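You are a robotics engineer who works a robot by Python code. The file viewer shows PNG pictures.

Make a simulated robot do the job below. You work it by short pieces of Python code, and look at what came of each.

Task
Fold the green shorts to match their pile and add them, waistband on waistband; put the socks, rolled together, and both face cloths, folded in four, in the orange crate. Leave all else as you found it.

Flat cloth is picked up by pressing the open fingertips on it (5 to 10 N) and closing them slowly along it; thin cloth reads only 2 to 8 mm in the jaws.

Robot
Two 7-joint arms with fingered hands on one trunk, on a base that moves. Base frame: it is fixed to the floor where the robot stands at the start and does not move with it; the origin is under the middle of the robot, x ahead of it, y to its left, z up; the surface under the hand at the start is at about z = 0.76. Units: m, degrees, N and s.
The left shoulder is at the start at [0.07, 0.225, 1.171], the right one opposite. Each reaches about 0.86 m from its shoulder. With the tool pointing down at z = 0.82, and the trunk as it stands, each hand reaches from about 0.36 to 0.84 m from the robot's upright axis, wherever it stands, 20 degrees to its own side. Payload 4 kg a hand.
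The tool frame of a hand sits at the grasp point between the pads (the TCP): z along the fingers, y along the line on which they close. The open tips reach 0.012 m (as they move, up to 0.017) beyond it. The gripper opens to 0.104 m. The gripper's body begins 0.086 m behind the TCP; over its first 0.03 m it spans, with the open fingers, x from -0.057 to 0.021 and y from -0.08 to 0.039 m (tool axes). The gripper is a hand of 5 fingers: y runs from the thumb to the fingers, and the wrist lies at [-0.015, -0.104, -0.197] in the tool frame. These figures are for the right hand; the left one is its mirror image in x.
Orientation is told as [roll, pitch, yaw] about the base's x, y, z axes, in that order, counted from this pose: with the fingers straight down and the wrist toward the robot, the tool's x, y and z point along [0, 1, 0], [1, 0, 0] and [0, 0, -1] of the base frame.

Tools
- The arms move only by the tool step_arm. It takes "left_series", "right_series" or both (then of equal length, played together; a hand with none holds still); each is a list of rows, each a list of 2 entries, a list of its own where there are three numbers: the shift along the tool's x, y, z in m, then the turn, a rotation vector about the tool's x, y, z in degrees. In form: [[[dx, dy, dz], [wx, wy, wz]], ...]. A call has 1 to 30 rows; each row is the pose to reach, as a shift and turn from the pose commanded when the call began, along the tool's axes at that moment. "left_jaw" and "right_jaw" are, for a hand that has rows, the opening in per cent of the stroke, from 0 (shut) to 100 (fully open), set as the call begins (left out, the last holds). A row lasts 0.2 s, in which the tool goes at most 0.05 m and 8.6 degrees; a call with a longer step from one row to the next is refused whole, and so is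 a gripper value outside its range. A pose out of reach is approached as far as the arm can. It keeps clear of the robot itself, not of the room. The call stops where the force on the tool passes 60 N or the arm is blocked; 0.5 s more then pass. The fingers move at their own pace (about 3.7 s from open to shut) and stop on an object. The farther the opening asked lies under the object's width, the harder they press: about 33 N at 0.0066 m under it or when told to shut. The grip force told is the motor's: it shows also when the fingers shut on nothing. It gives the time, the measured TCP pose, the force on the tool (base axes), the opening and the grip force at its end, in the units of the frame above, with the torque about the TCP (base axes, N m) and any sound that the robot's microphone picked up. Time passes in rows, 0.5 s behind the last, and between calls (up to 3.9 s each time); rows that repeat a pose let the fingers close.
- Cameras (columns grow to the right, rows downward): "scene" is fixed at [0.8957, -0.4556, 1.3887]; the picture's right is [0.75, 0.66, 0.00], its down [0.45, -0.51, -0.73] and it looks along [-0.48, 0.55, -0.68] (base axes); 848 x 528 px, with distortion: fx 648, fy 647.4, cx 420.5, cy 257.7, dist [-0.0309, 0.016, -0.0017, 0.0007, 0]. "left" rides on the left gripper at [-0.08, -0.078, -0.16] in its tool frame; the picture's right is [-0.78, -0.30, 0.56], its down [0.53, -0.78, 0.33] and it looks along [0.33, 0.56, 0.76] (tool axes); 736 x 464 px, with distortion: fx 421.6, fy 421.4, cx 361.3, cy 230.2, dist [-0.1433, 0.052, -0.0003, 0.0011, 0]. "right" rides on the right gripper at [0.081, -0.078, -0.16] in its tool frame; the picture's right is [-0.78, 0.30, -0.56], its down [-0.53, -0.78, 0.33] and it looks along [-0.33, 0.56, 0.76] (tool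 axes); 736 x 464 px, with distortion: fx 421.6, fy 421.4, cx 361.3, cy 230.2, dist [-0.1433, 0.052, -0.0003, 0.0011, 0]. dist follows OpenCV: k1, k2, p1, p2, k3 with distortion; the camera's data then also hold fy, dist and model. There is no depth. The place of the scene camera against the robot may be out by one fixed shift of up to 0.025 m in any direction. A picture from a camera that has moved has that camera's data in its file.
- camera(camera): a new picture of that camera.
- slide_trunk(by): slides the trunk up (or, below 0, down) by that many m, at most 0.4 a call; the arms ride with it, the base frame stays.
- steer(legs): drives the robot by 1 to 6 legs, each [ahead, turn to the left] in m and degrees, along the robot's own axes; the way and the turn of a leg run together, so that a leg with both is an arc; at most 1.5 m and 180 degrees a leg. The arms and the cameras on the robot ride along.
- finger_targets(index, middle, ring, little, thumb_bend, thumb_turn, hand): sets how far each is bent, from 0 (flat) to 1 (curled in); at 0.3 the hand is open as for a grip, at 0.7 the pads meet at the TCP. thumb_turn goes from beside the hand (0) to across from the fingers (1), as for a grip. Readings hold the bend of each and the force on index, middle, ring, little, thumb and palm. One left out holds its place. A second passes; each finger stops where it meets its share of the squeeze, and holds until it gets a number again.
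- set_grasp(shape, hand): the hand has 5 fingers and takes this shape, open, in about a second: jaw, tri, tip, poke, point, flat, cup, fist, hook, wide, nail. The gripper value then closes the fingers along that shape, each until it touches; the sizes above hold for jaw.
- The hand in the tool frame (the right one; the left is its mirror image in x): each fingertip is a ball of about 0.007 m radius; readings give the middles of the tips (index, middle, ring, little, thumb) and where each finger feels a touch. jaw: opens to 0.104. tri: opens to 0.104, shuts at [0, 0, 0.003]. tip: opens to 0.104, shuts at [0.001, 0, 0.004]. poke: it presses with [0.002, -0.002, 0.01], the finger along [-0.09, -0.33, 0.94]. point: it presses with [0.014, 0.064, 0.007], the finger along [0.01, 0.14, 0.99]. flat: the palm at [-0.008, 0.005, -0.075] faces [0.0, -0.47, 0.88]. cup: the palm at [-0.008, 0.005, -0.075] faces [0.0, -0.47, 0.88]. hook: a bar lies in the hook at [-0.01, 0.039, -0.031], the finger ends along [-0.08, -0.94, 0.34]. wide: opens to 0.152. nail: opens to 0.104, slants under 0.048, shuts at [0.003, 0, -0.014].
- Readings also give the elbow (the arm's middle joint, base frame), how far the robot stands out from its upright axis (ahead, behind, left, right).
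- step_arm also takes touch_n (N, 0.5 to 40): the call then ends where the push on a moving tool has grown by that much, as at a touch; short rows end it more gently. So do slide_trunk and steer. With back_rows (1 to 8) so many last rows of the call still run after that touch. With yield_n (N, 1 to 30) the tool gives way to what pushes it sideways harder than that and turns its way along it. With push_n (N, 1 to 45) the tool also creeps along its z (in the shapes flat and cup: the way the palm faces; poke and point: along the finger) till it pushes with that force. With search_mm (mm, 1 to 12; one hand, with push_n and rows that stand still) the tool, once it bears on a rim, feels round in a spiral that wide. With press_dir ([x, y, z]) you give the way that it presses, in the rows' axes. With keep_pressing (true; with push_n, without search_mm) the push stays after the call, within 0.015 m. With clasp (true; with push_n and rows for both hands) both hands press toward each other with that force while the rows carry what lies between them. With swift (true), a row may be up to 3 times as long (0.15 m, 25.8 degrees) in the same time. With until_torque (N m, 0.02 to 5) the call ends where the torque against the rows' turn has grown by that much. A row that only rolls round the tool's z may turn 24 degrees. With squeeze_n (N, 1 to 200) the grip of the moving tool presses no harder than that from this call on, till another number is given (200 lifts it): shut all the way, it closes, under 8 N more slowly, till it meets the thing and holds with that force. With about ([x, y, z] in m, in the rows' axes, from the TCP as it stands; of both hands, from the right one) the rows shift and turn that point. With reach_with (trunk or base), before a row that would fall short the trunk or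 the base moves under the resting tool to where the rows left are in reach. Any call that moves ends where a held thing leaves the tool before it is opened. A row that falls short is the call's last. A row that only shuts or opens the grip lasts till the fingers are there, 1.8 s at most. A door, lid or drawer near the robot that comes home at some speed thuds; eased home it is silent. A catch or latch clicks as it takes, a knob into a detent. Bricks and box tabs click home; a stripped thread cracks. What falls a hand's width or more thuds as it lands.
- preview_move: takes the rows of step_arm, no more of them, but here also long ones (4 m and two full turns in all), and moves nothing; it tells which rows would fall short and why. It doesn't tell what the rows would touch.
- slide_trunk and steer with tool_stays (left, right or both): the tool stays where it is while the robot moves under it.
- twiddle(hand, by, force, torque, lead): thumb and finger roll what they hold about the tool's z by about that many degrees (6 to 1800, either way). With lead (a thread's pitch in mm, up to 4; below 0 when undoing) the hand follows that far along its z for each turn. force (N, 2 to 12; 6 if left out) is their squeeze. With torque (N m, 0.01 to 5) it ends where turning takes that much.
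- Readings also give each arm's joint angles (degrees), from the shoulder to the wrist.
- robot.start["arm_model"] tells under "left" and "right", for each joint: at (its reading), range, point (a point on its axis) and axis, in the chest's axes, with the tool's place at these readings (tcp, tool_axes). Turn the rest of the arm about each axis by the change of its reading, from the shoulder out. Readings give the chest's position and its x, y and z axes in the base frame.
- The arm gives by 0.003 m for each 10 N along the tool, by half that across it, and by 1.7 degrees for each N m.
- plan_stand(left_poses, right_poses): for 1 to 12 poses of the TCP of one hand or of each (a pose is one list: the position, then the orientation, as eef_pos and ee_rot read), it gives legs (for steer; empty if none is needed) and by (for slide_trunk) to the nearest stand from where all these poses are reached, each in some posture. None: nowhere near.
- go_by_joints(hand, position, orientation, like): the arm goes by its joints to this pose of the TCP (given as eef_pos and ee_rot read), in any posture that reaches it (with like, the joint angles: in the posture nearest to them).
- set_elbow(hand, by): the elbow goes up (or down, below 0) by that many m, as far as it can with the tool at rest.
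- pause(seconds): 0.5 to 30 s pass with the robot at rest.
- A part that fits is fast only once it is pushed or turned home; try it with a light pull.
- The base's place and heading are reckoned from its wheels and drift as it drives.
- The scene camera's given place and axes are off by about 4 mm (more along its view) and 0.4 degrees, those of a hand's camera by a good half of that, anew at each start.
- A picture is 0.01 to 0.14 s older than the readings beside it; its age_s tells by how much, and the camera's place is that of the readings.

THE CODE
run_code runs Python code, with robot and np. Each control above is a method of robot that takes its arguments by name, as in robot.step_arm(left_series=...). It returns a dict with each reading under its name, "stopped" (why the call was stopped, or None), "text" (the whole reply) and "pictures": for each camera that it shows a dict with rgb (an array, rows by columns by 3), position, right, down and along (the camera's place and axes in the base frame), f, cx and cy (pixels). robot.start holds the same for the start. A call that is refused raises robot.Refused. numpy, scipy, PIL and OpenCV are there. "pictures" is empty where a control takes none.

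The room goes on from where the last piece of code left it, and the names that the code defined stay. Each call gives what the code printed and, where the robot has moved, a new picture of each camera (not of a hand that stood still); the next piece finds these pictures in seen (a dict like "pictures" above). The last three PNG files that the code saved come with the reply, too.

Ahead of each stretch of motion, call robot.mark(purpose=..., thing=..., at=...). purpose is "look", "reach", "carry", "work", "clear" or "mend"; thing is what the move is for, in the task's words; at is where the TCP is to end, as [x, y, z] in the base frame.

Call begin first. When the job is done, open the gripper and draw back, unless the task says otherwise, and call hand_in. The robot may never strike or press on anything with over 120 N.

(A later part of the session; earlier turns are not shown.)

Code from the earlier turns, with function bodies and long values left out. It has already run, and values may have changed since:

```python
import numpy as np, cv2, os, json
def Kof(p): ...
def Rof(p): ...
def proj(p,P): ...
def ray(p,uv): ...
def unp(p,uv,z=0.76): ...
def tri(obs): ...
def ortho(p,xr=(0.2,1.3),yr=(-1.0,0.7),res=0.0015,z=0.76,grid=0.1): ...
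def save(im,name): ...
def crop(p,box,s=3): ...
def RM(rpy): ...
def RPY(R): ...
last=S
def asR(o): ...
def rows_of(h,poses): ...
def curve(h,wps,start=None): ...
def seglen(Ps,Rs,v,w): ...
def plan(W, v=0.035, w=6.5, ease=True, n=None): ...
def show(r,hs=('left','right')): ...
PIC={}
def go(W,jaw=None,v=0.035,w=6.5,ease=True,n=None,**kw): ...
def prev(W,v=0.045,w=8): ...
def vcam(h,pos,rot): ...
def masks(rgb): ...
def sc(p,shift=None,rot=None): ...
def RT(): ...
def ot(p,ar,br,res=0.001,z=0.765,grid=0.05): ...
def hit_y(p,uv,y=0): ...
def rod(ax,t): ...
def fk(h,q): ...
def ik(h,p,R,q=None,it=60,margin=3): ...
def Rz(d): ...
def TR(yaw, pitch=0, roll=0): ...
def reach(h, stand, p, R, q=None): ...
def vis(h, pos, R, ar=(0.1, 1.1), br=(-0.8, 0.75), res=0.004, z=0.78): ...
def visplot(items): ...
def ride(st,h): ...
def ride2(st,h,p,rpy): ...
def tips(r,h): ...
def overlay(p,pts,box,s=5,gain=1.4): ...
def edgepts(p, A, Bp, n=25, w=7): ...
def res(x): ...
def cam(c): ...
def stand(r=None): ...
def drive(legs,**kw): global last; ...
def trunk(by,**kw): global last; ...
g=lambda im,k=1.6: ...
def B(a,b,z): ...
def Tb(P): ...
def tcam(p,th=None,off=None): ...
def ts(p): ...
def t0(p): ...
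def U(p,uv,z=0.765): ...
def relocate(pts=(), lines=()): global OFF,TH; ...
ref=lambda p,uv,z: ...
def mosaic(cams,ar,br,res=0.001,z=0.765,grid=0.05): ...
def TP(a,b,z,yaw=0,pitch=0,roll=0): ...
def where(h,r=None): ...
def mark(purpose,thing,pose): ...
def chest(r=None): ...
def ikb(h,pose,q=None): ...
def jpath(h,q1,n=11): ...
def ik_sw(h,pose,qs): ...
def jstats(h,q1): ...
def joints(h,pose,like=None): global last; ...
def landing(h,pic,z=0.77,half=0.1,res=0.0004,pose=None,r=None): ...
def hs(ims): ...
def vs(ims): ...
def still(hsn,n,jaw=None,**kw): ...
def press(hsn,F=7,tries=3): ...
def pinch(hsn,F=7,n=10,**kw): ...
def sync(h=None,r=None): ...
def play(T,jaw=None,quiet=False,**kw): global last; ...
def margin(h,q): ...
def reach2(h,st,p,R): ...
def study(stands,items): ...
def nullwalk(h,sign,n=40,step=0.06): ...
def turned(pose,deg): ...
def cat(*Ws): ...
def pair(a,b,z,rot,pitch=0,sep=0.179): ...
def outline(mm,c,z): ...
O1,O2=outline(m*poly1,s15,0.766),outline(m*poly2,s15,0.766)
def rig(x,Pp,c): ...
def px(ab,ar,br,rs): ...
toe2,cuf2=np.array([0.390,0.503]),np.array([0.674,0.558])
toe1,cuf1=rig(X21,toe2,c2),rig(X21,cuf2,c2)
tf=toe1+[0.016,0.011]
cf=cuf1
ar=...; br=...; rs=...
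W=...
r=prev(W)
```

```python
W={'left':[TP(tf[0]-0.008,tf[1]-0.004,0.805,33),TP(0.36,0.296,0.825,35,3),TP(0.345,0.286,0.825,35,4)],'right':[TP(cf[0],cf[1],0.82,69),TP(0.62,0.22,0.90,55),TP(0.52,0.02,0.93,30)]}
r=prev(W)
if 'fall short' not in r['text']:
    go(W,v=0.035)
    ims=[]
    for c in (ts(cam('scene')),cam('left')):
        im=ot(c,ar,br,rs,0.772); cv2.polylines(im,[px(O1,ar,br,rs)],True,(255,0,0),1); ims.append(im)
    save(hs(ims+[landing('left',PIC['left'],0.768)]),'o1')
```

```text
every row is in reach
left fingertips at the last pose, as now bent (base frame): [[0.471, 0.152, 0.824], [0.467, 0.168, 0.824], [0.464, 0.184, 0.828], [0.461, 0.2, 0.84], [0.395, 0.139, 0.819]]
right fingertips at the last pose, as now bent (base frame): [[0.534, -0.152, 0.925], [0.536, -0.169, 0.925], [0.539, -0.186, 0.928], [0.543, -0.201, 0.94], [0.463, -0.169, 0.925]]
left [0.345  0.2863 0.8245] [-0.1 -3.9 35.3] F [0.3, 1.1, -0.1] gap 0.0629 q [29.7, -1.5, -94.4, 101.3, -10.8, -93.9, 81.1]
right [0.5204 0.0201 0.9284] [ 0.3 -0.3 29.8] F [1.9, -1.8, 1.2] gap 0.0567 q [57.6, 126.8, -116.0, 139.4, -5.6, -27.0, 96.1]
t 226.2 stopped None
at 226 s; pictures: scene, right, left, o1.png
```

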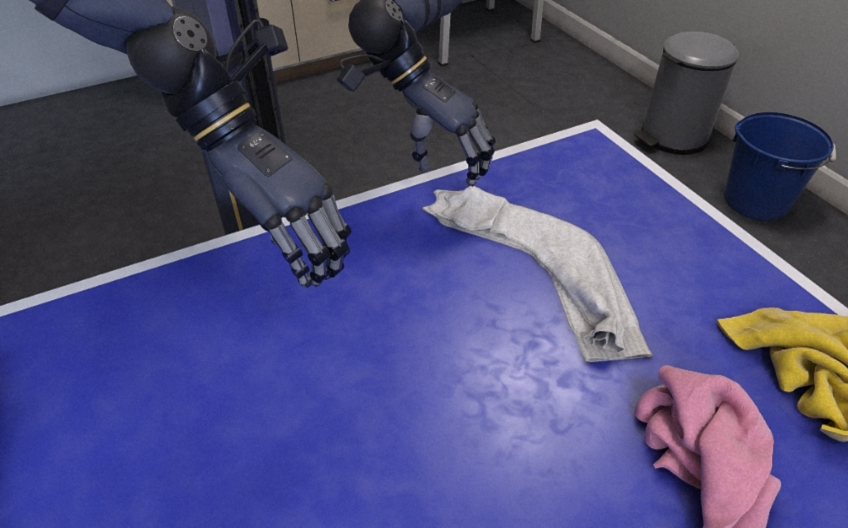

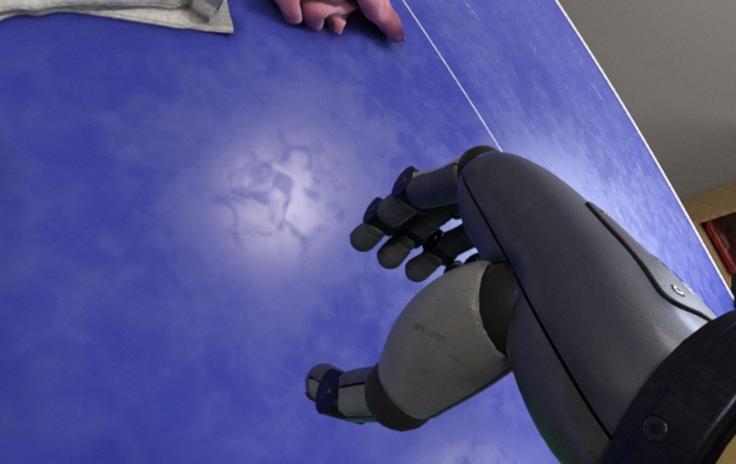

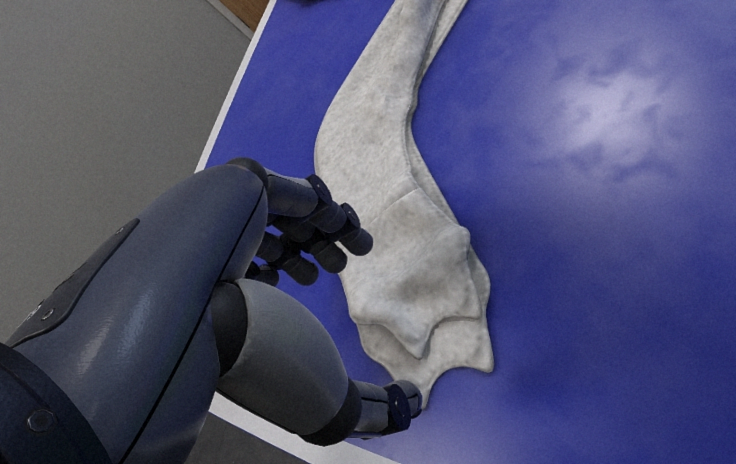

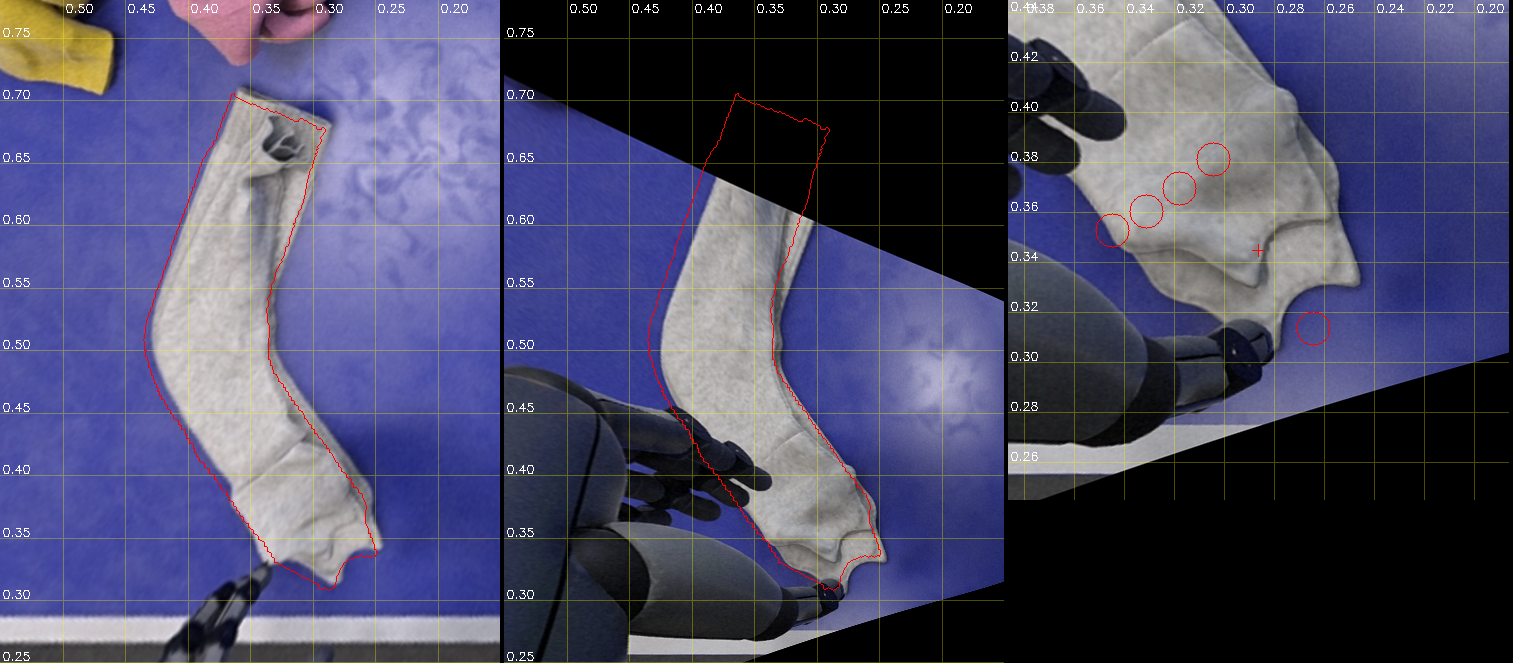

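```python
tg=TP(0.350,0.290,0.776,35,4); mark('reach','socks',tg)
go({'left':[tg]},n=4)
if press(['left'],7):
    pinch(['left'],7,n=8)
    QL=cam('left')
    mark('work','socks',TP(0.42,0.34,0.795))
    go({'left':[TP(0.362,0.298,0.812,35,-5)]},n=3)
    save(hs([g(crop(QL,(270,200,520,460),3),1.2),g(crop(cam('left'),(270,200,520,460),3),1.2)]),'c1')
    save(g(crop(cam('scene'),(380,130,600,280),4),1.1),'c2')
```

```text
left [0.3499 0.2902 0.776 ] [ 0.2 -4.3 34.7] F [0.1, 1.5, 0.1] gap 0.0629 q [28.4, -1.1, -96.5, 93.0, -12.8, -85.8, 84.1]
t 227.3 stopped None
press [6.5] [0.7741]
left [0.3515 0.29   0.7745] [ 0.1 -4.6 34.8] F [0.2, 2.2, 7.0] gap 0.0 q [28.2, -1.3, -96.4, 92.4, -13.1, -85.4, 84.1]
t 233.1 stopped None
left (array([0.3515, 0.29  , 0.7745]), array([ 0.1, -4.6, 34.8])) [[-0.0065, 0.0024, 0.0045], [0.01, 0.0022, 0.0057], [0.027, -0.0002, 0.0009], [0.0431, 0.0023, -0.0119], [-0.0004, -0.0133, 0.0027]]
left [0.3611 0.2979 0.8122] [-0.1  5.2 34.9] F [-0.8, 0.9, 0.1] gap 0.0 q [31.2, -2.9, -87.7, 95.6, 0.4, -90.7, 75.2]
t 234.2 stopped None
at 234 s; pictures: scene, left, c1.png, c2.png
```

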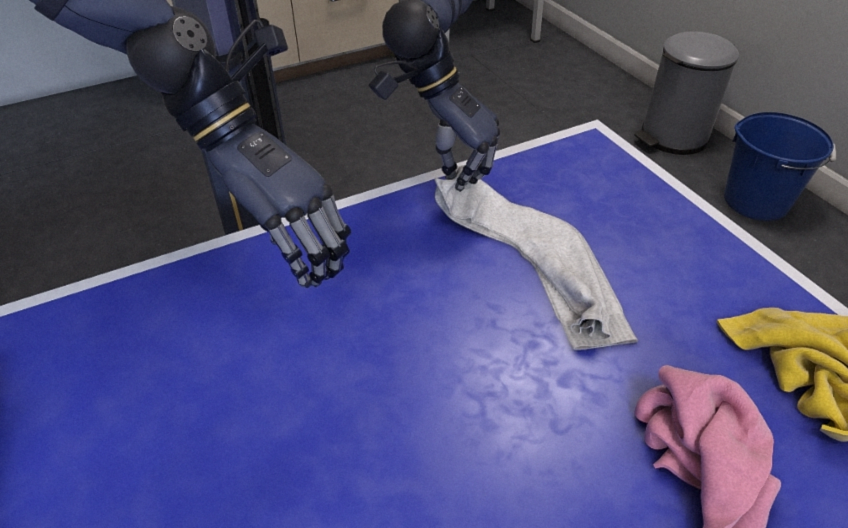

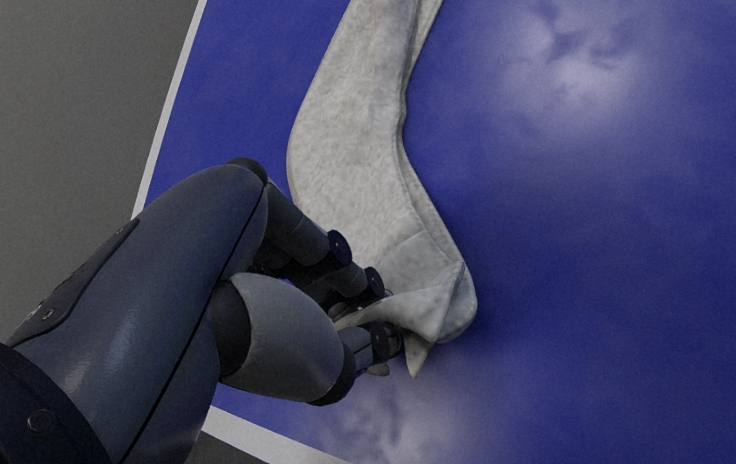

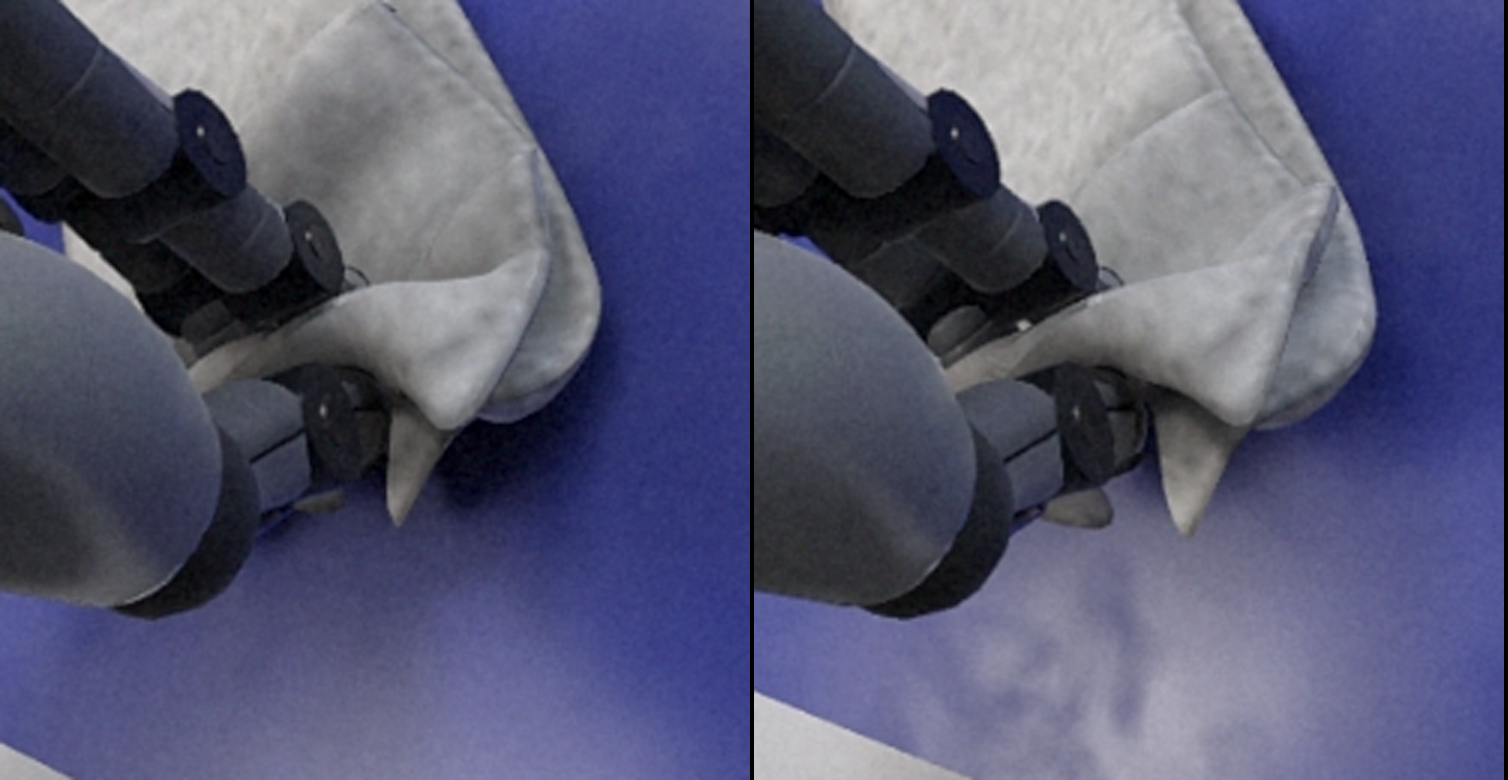

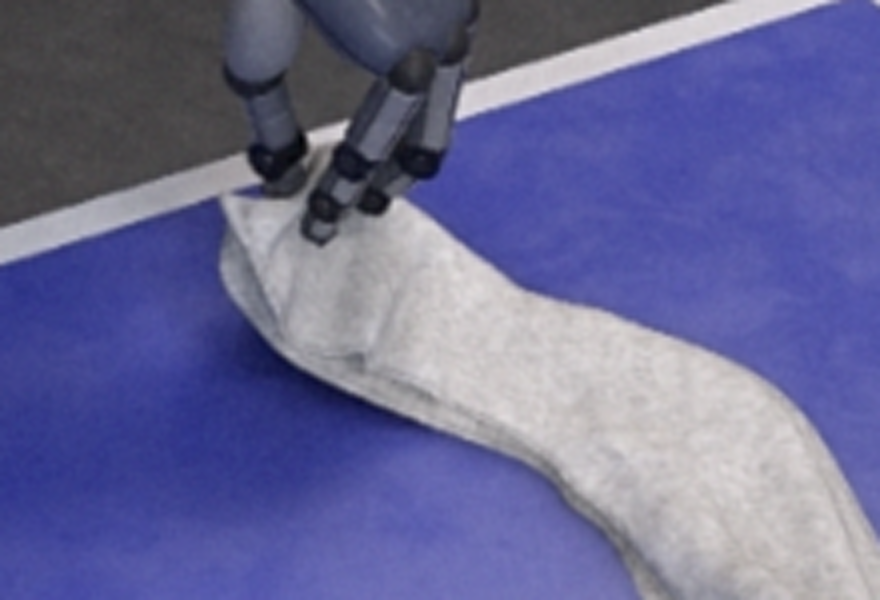

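```python
W={'left':[TP(0.385,0.314,0.819,35,-14),TP(0.405,0.328,0.803,35,-22),TP(0.410,0.332,0.791,35,-24)]}
r=prev(W)
if 'fall short' not in r['text']:
    go(W,v=0.012,w=4,ease=False)
    save(g(crop(cam('scene'),(380,130,660,370),4),1.1),'c2')
```

```text
every row is in reach
left fingertips at the last pose, as now bent (base frame): [[0.512, 0.162, 0.786], [0.506, 0.18, 0.786], [0.503, 0.194, 0.79], [0.506, 0.212, 0.801], [0.497, 0.165, 0.793]]
left [0.4099 0.3325 0.7903] [-0.3 24.  34.9] F [-0.1, 0.4, 1.0] gap 0.0 q [45.7, -9.8, -86.1, 71.1, 33.1, -81.0, 67.7]
t 236.0 stopped None
at 236 s; pictures: scene, left, c2.png
```

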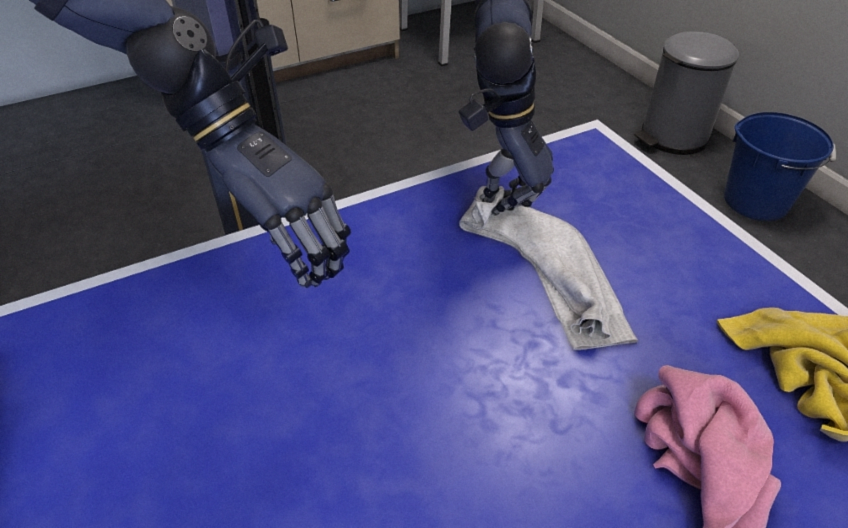

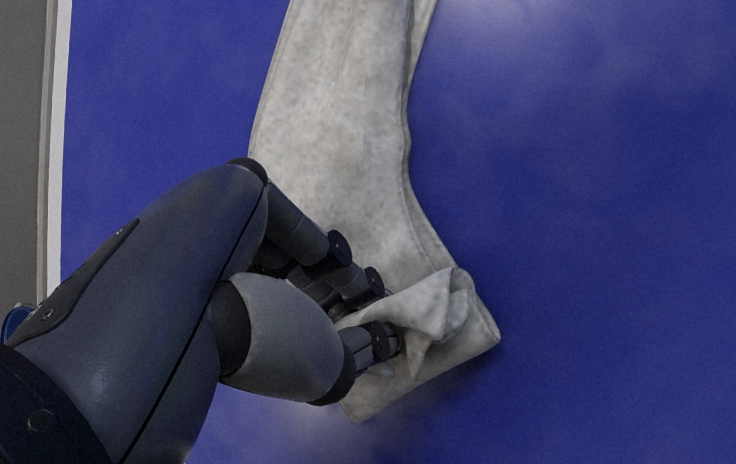

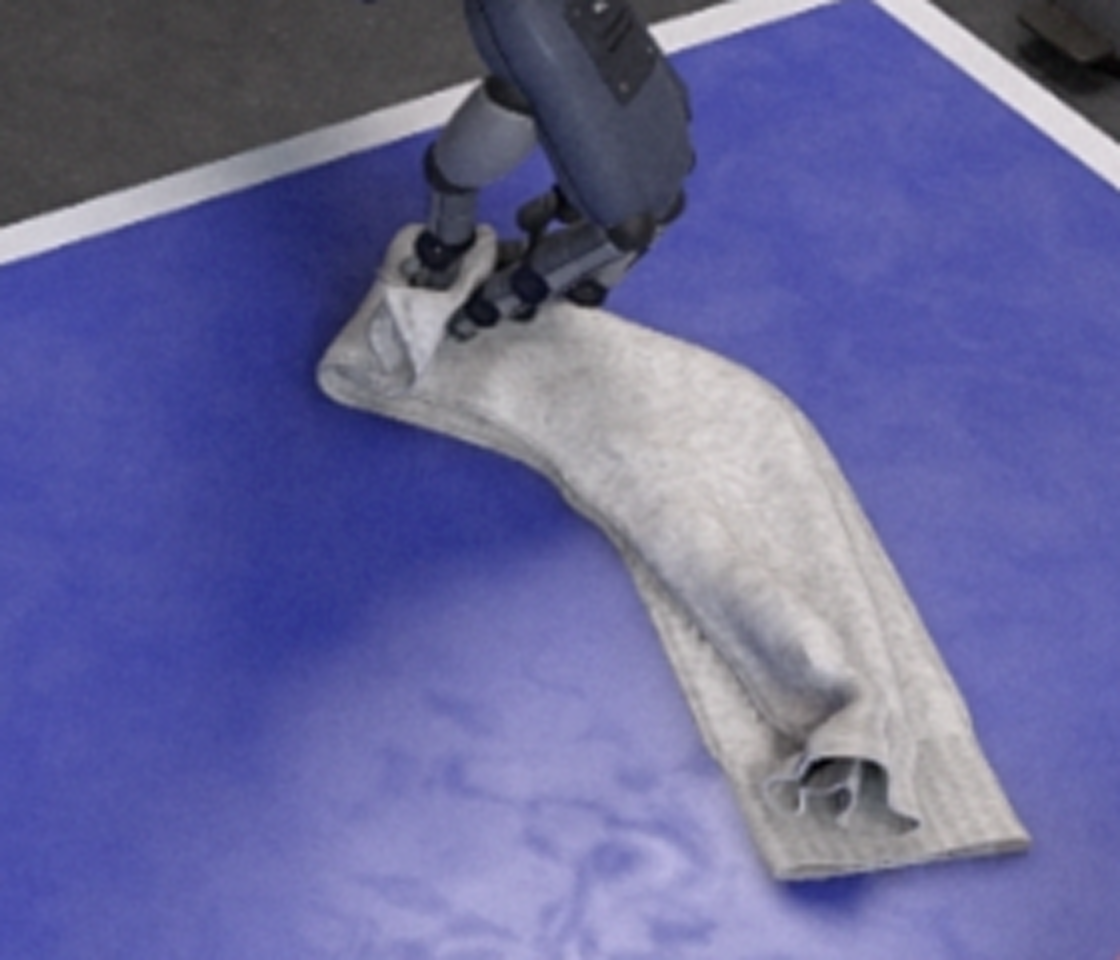

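```python
def along(p,yaw,d): return (p[0]+d*np.cos(np.radians(yaw)),p[1]+d*np.sin(np.radians(yaw)))
p0=(0.410,0.332)
T=plan({'left':[TP(*along(p0,35,0.016),0.797,35,-5)]},n=7,ease=False)
play(T,jaw={'left':45},quiet=True)
W={'left':[TP(*along(p0,35,0.035),0.799,35,6),TP(*along(p0,35,0.062),0.799,35,10),TP(*along(p0,35,0.055),0.835,35,8),TP(*along(p0,35,-0.015),0.84,35,4)]}
go(W,v=0.016,w=5)
save(g(crop(cam('scene'),(380,130,660,370),4),1.1),'c2')
save(landing('left',cam('left'),0.778),'o1')
```

```text
left [0.3987 0.3241 0.8397] [ 0.1 -4.4 35. ] F [0.8, 1.5, -0.5] gap 0.0475 q [38.2, -3.7, -91.4, 95.1, -2.4, -89.3, 79.9]
t 240.8 stopped None
at 241 s; pictures: scene, left, c2.png, o1.png
```

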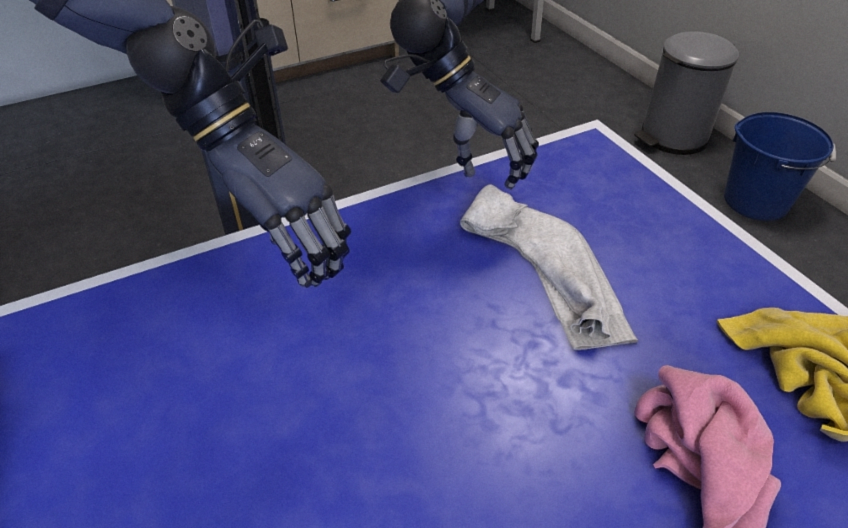

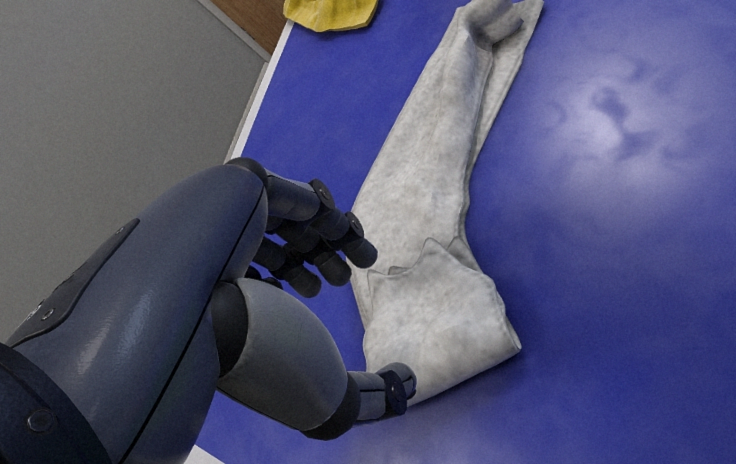

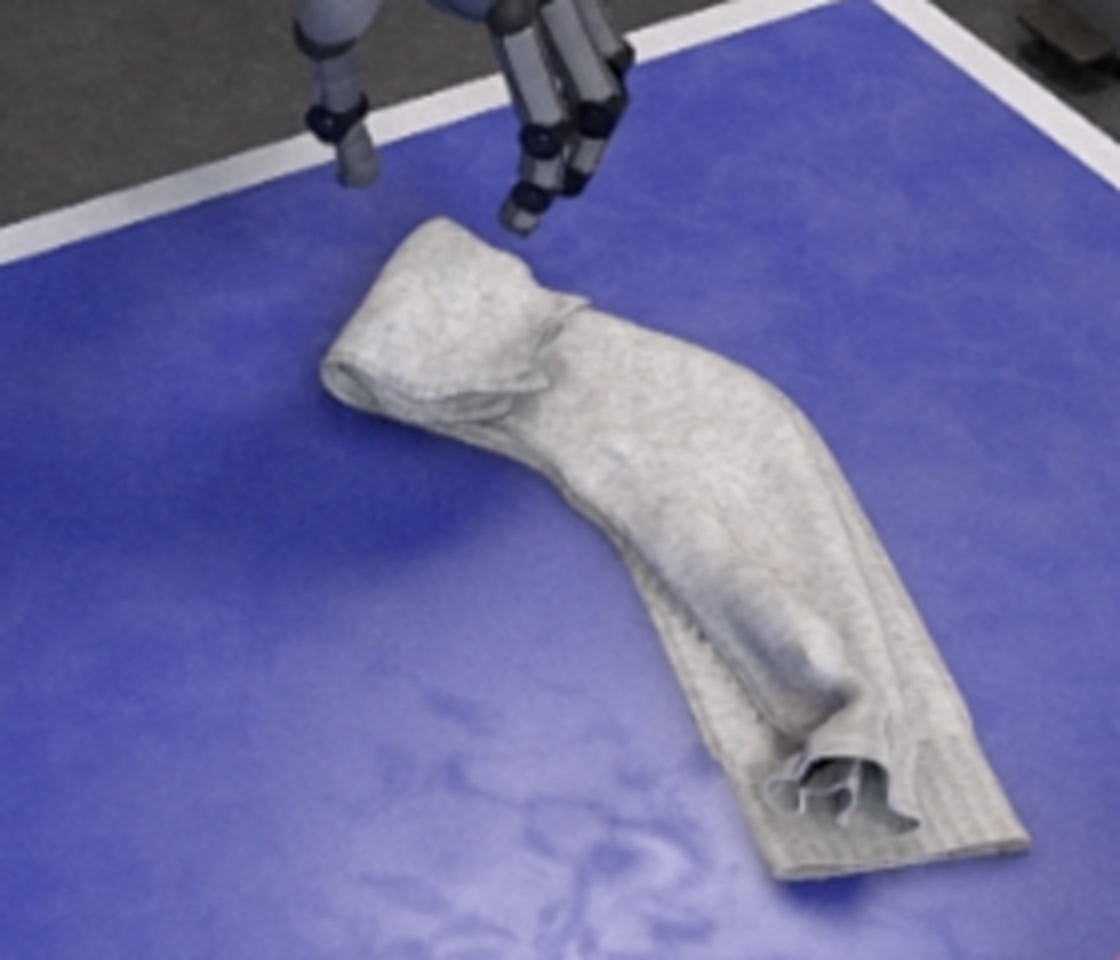

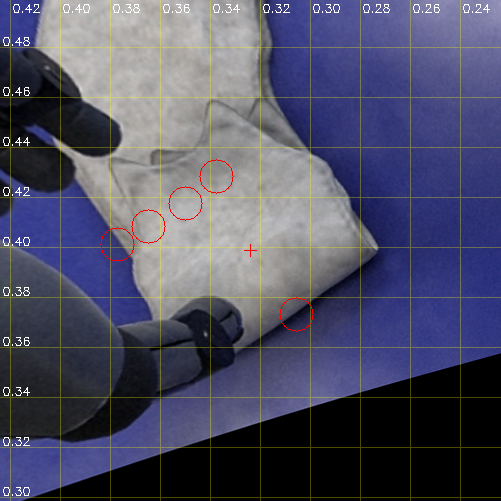

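```python
tg=TP(0.397,0.326,0.776,33,4); mark('reach','socks',tg)
go({'left':[tg]},jaw={'left':65},n=6)
if press(['left'],6):
    pinch(['left'],6,n=8)
    save(g(crop(cam('scene'),(380,130,660,370),4),1.1),'c2')
    save(g(ot(cam('left'),(0.3,0.6),(0.2,0.45),0.0004,0.775),1.1),'o1')
```

```text
left [0.3967 0.3255 0.7765] [ 0.1 -3.8 33.1] F [-0.3, 2.4, 2.1] gap 0.0656 q [33.2, -2.7, -92.3, 86.2, -6.8, -78.6, 79.7]
t 242.5 stopped None
press [7.6] [0.7744]
left [0.3973 0.3251 0.777 ] [ 0.  -4.  33.1] F [-0.3, 1.2, 6.3] gap 0.0019 q [33.0, -2.8, -92.1, 86.2, -7.1, -78.5, 79.6]
t 249.1 stopped None
left (array([0.3973, 0.3251, 0.777 ]), array([ 0. , -4. , 33.1])) [[-0.0062, 0.0091, 0.005], [0.0096, 0.0085, 0.0031], [0.028, 0.0026, 0.0017], [0.043, 0.0412, -0.0128], [-0.0005, -0.0116, 0.0025]]
at 249 s; pictures: scene, left, c2.png, o1.png
```

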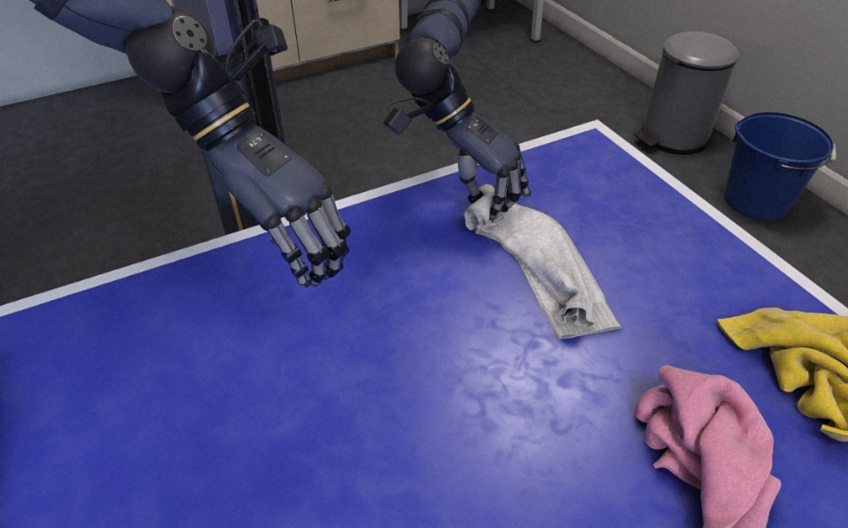

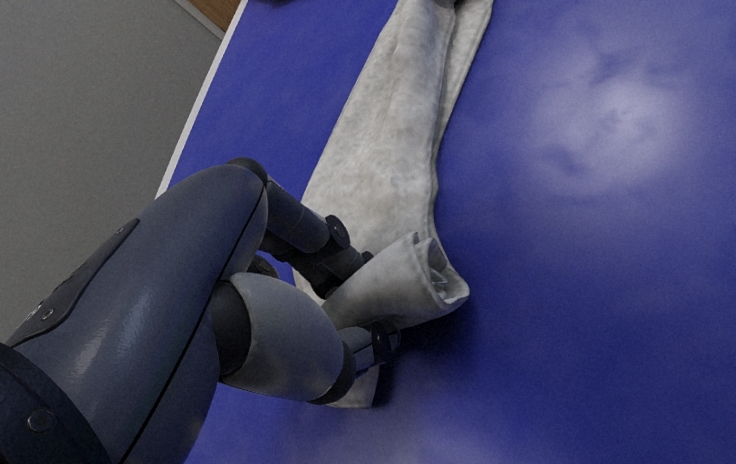

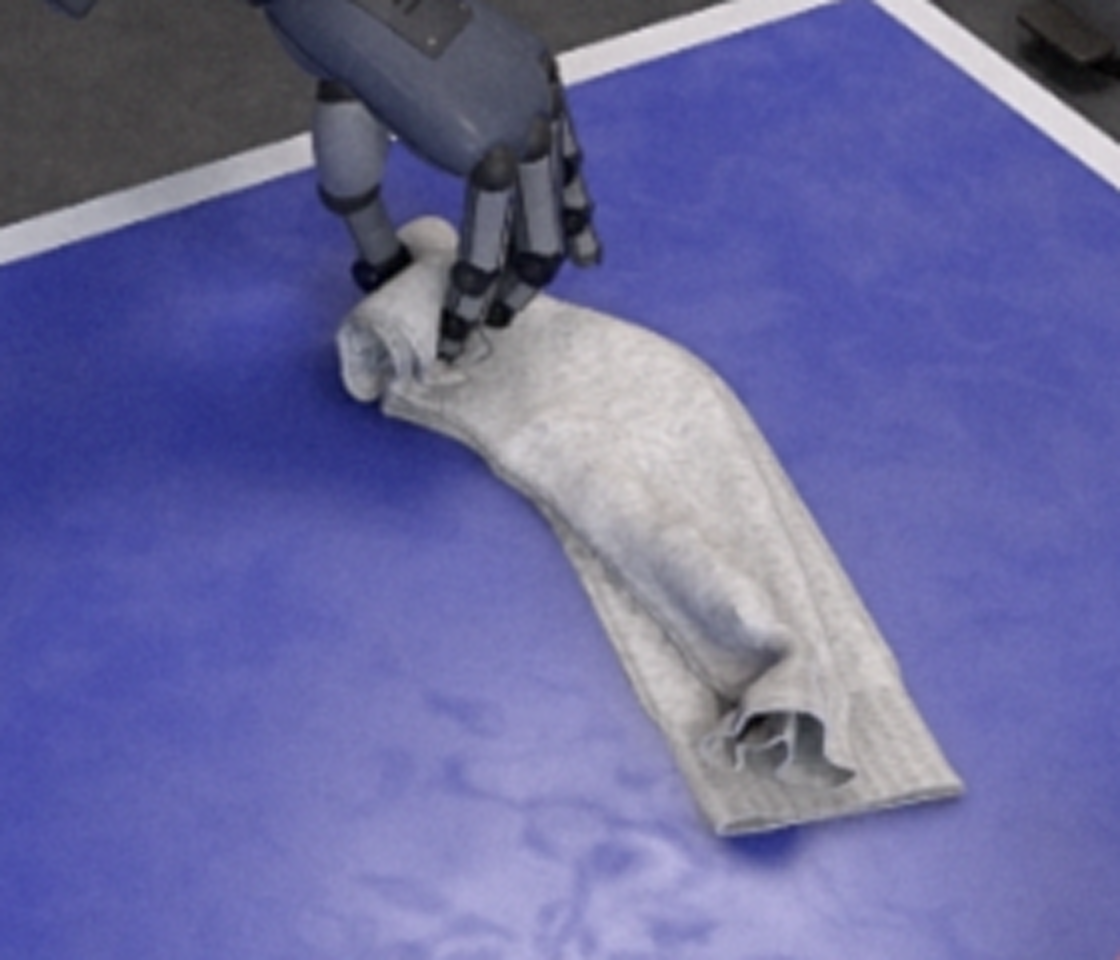

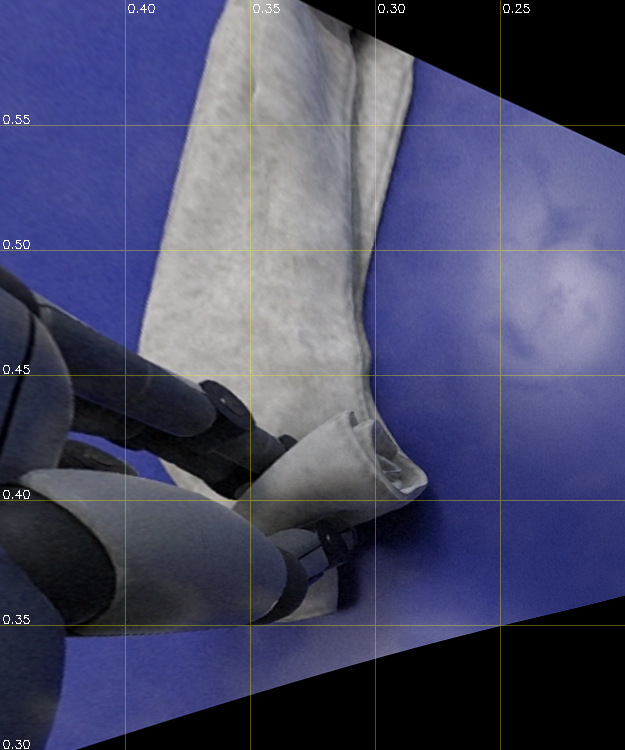

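```python
W={'left':[TP(0.408,0.332,0.803,28,-6),TP(0.430,0.342,0.811,17,-18),TP(0.446,0.346,0.797,8,-25)]}
mark('work','socks',W['left'][-1])
r=prev(W)
if 'fall short' not in r['text']:
    go(W,v=0.012,w=5,ease=False)
    save(g(crop(cam('scene'),(380,130,660,370),4),1.1),'c2')
    save(g(ot(cam('left'),(0.35,0.66),(0.2,0.45),0.0004,0.775),1.1),'o1')
```

```text
every row is in reach
left fingertips at the last pose, as now bent (base frame): [[0.553, 0.161, 0.788], [0.556, 0.177, 0.791], [0.557, 0.195, 0.794], [0.599, 0.2, 0.79], [0.537, 0.17, 0.799]]
left [0.4453 0.3459 0.797 ] [-0.1 25.4  7.6] F [0.3, 0.1, -0.1] gap 0.0011 q [51.6, -15.5, -86.7, 57.4, 44.8, -72.0, 34.3]
t 251.3 stopped None
at 253 s; pictures: scene, left, c2.png, o1.png
```

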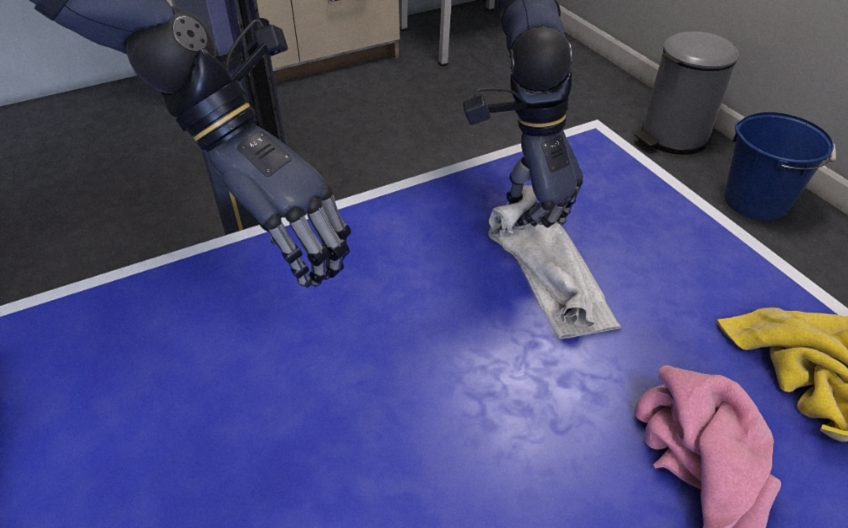

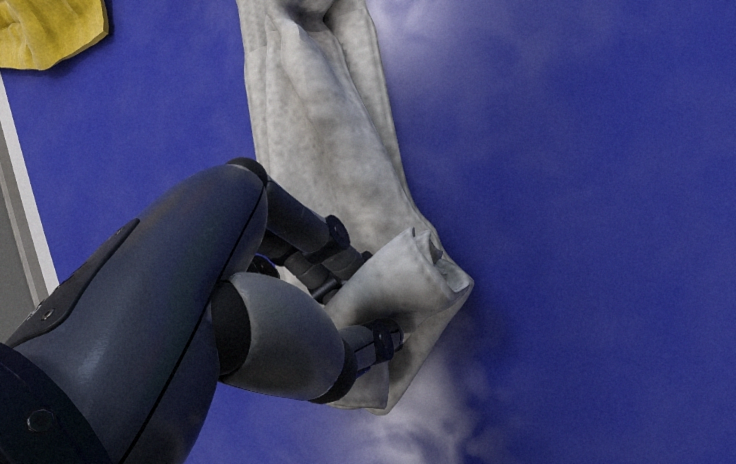

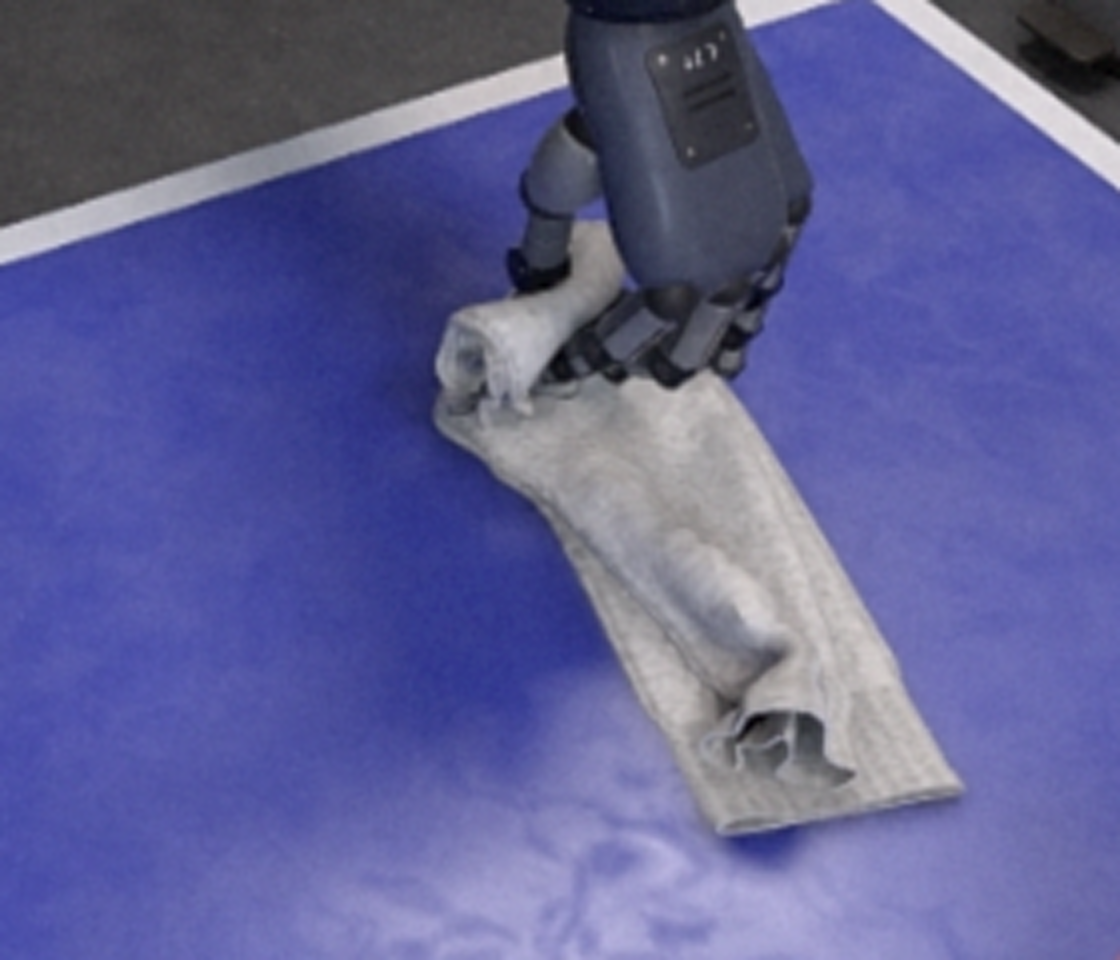

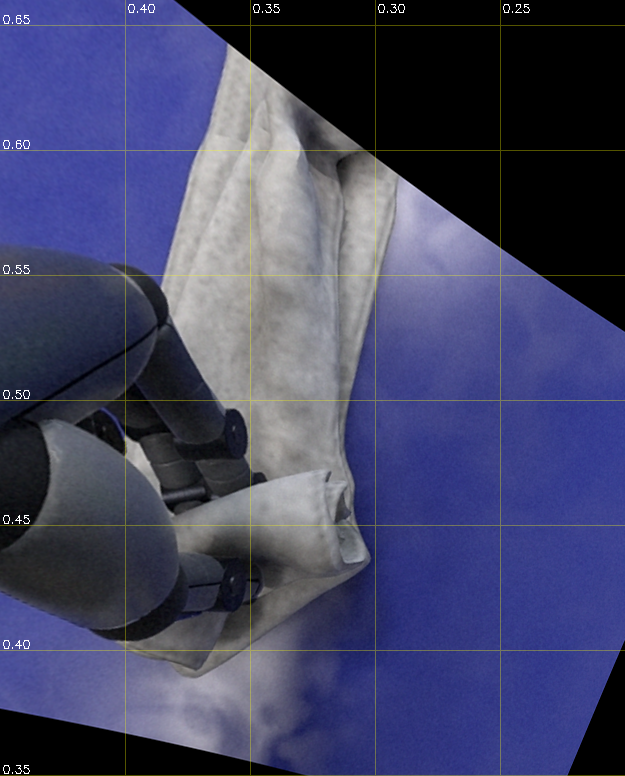

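```python
p0=(0.4455,0.346)
play(plan({'left':[TP(*along(p0,5,0.018),0.805,3,-5)]},n=7,ease=False),jaw={'left':48},quiet=True)
W={'left':[TP(*along(p0,0,0.042),0.811,-2,7),TP(*along(p0,-2,0.078),0.811,-5,12),TP(*along(p0,-2,0.07),0.845,-5,10),TP(*along(p0,0,0.0),0.85,0,4)]}
r=prev(W)
if 'fall short' not in r['text']:
    go(W,v=0.016,w=5)
    save(g(crop(cam('scene'),(420,150,660,370),4),1.1),'c2')
    save(hs([g(ot(cam('left'),(0.35,0.68),(0.2,0.45),0.0005,0.78),1.1),g(ot(ts(PIC['scene']),(0.35,0.68),(0.2,0.45),0.0005,0.78),1.1)]),'o1')
```

```text
every row is in reach
left fingertips at the last pose, as now bent (base frame): [[0.576, 0.151, 0.848], [0.582, 0.167, 0.848], [0.589, 0.181, 0.852], [0.596, 0.196, 0.865], [0.518, 0.18, 0.845]]
left [0.4453 0.346  0.8503] [-0.2 -4.2 -0.1] F [1.0, 2.6, 0.8] gap 0.0502 q [49.8, 2.4, -89.9, 91.0, 20.7, -58.4, 47.9]
t 258.1 stopped None
at 258 s; pictures: scene, left, c2.png, o1.png
```

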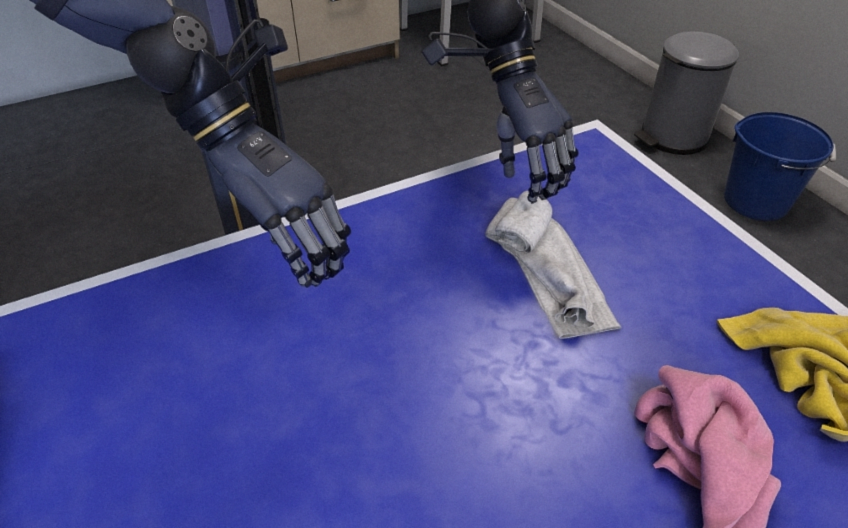

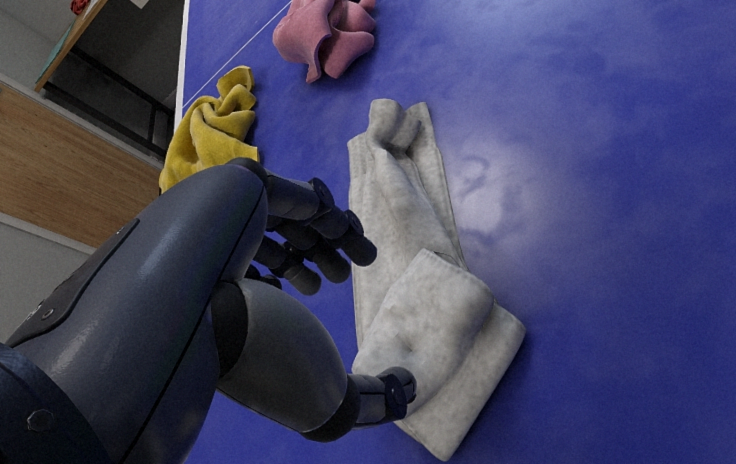

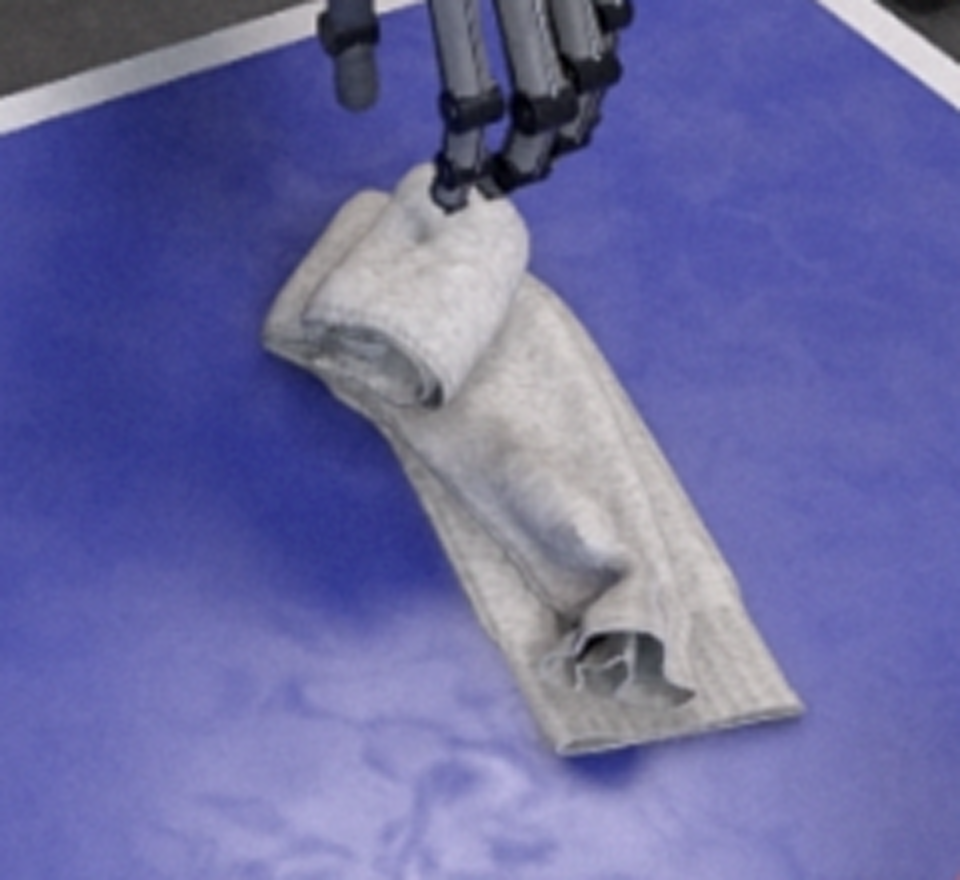

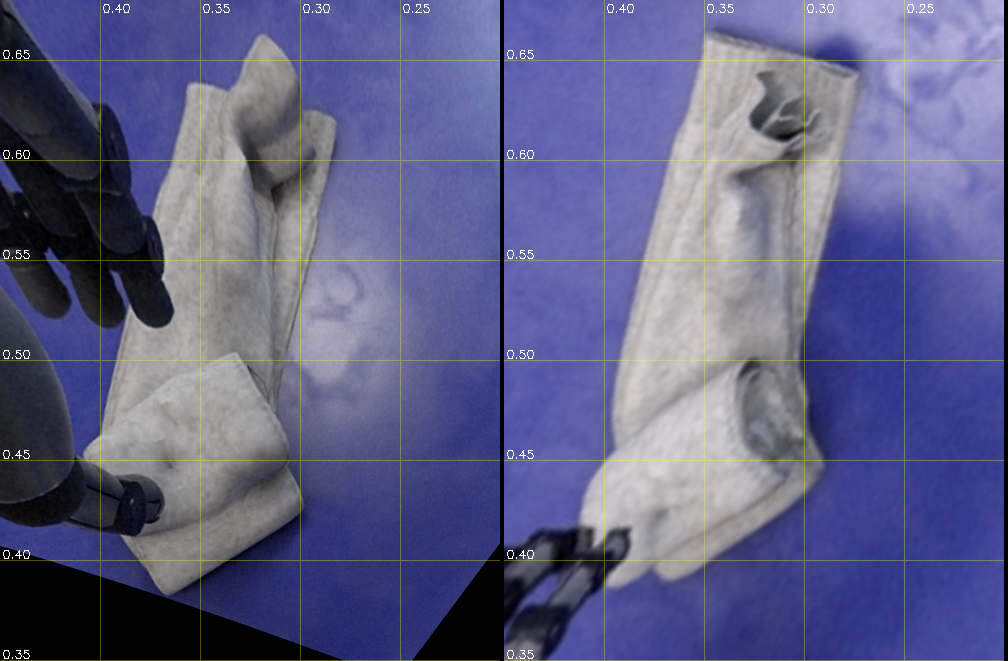

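```python
tg=TP(0.437,0.348,0.777,26,8); mark('reach','socks',tg)
drive([[0,-27]],tool_stays='left'); print(where('left'),where('right'),last['left_joint angles'],last['right_joint angles'])
go({'left':[TP(0.435,0.347,0.83,26,8)]},jaw={'left':78})
save(landing('left',cam('left'),0.775),'o1')
```

```text
stand (np.float64(0.039), np.float64(0.1569), np.float64(22.92), 0.099) dt 4.5 stopped None
(array([0.4446, 0.3487, 0.85  ]), array([-0.2, -3.9,  0.2])) (array([ 0.4062, -0.1836,  0.928 ]), array([ 0.4, -0.1,  3.2])) [43.6, 30.7, -82.1, 112.1, 11.2, -67.7, 63.9] [57.5, 126.8, -115.9, 139.2, -5.2, -26.6, 95.8]
left [0.4348 0.3469 0.8298] [ 0.  -7.9 26.1] F [0.6, 1.5, 1.3] gap 0.0791 q [34.1, 21.9, -80.4, 108.7, -7.5, -87.6, 83.8]
t 264.5 stopped None
at 264 s; pictures: scene, right, left, o1.png
```

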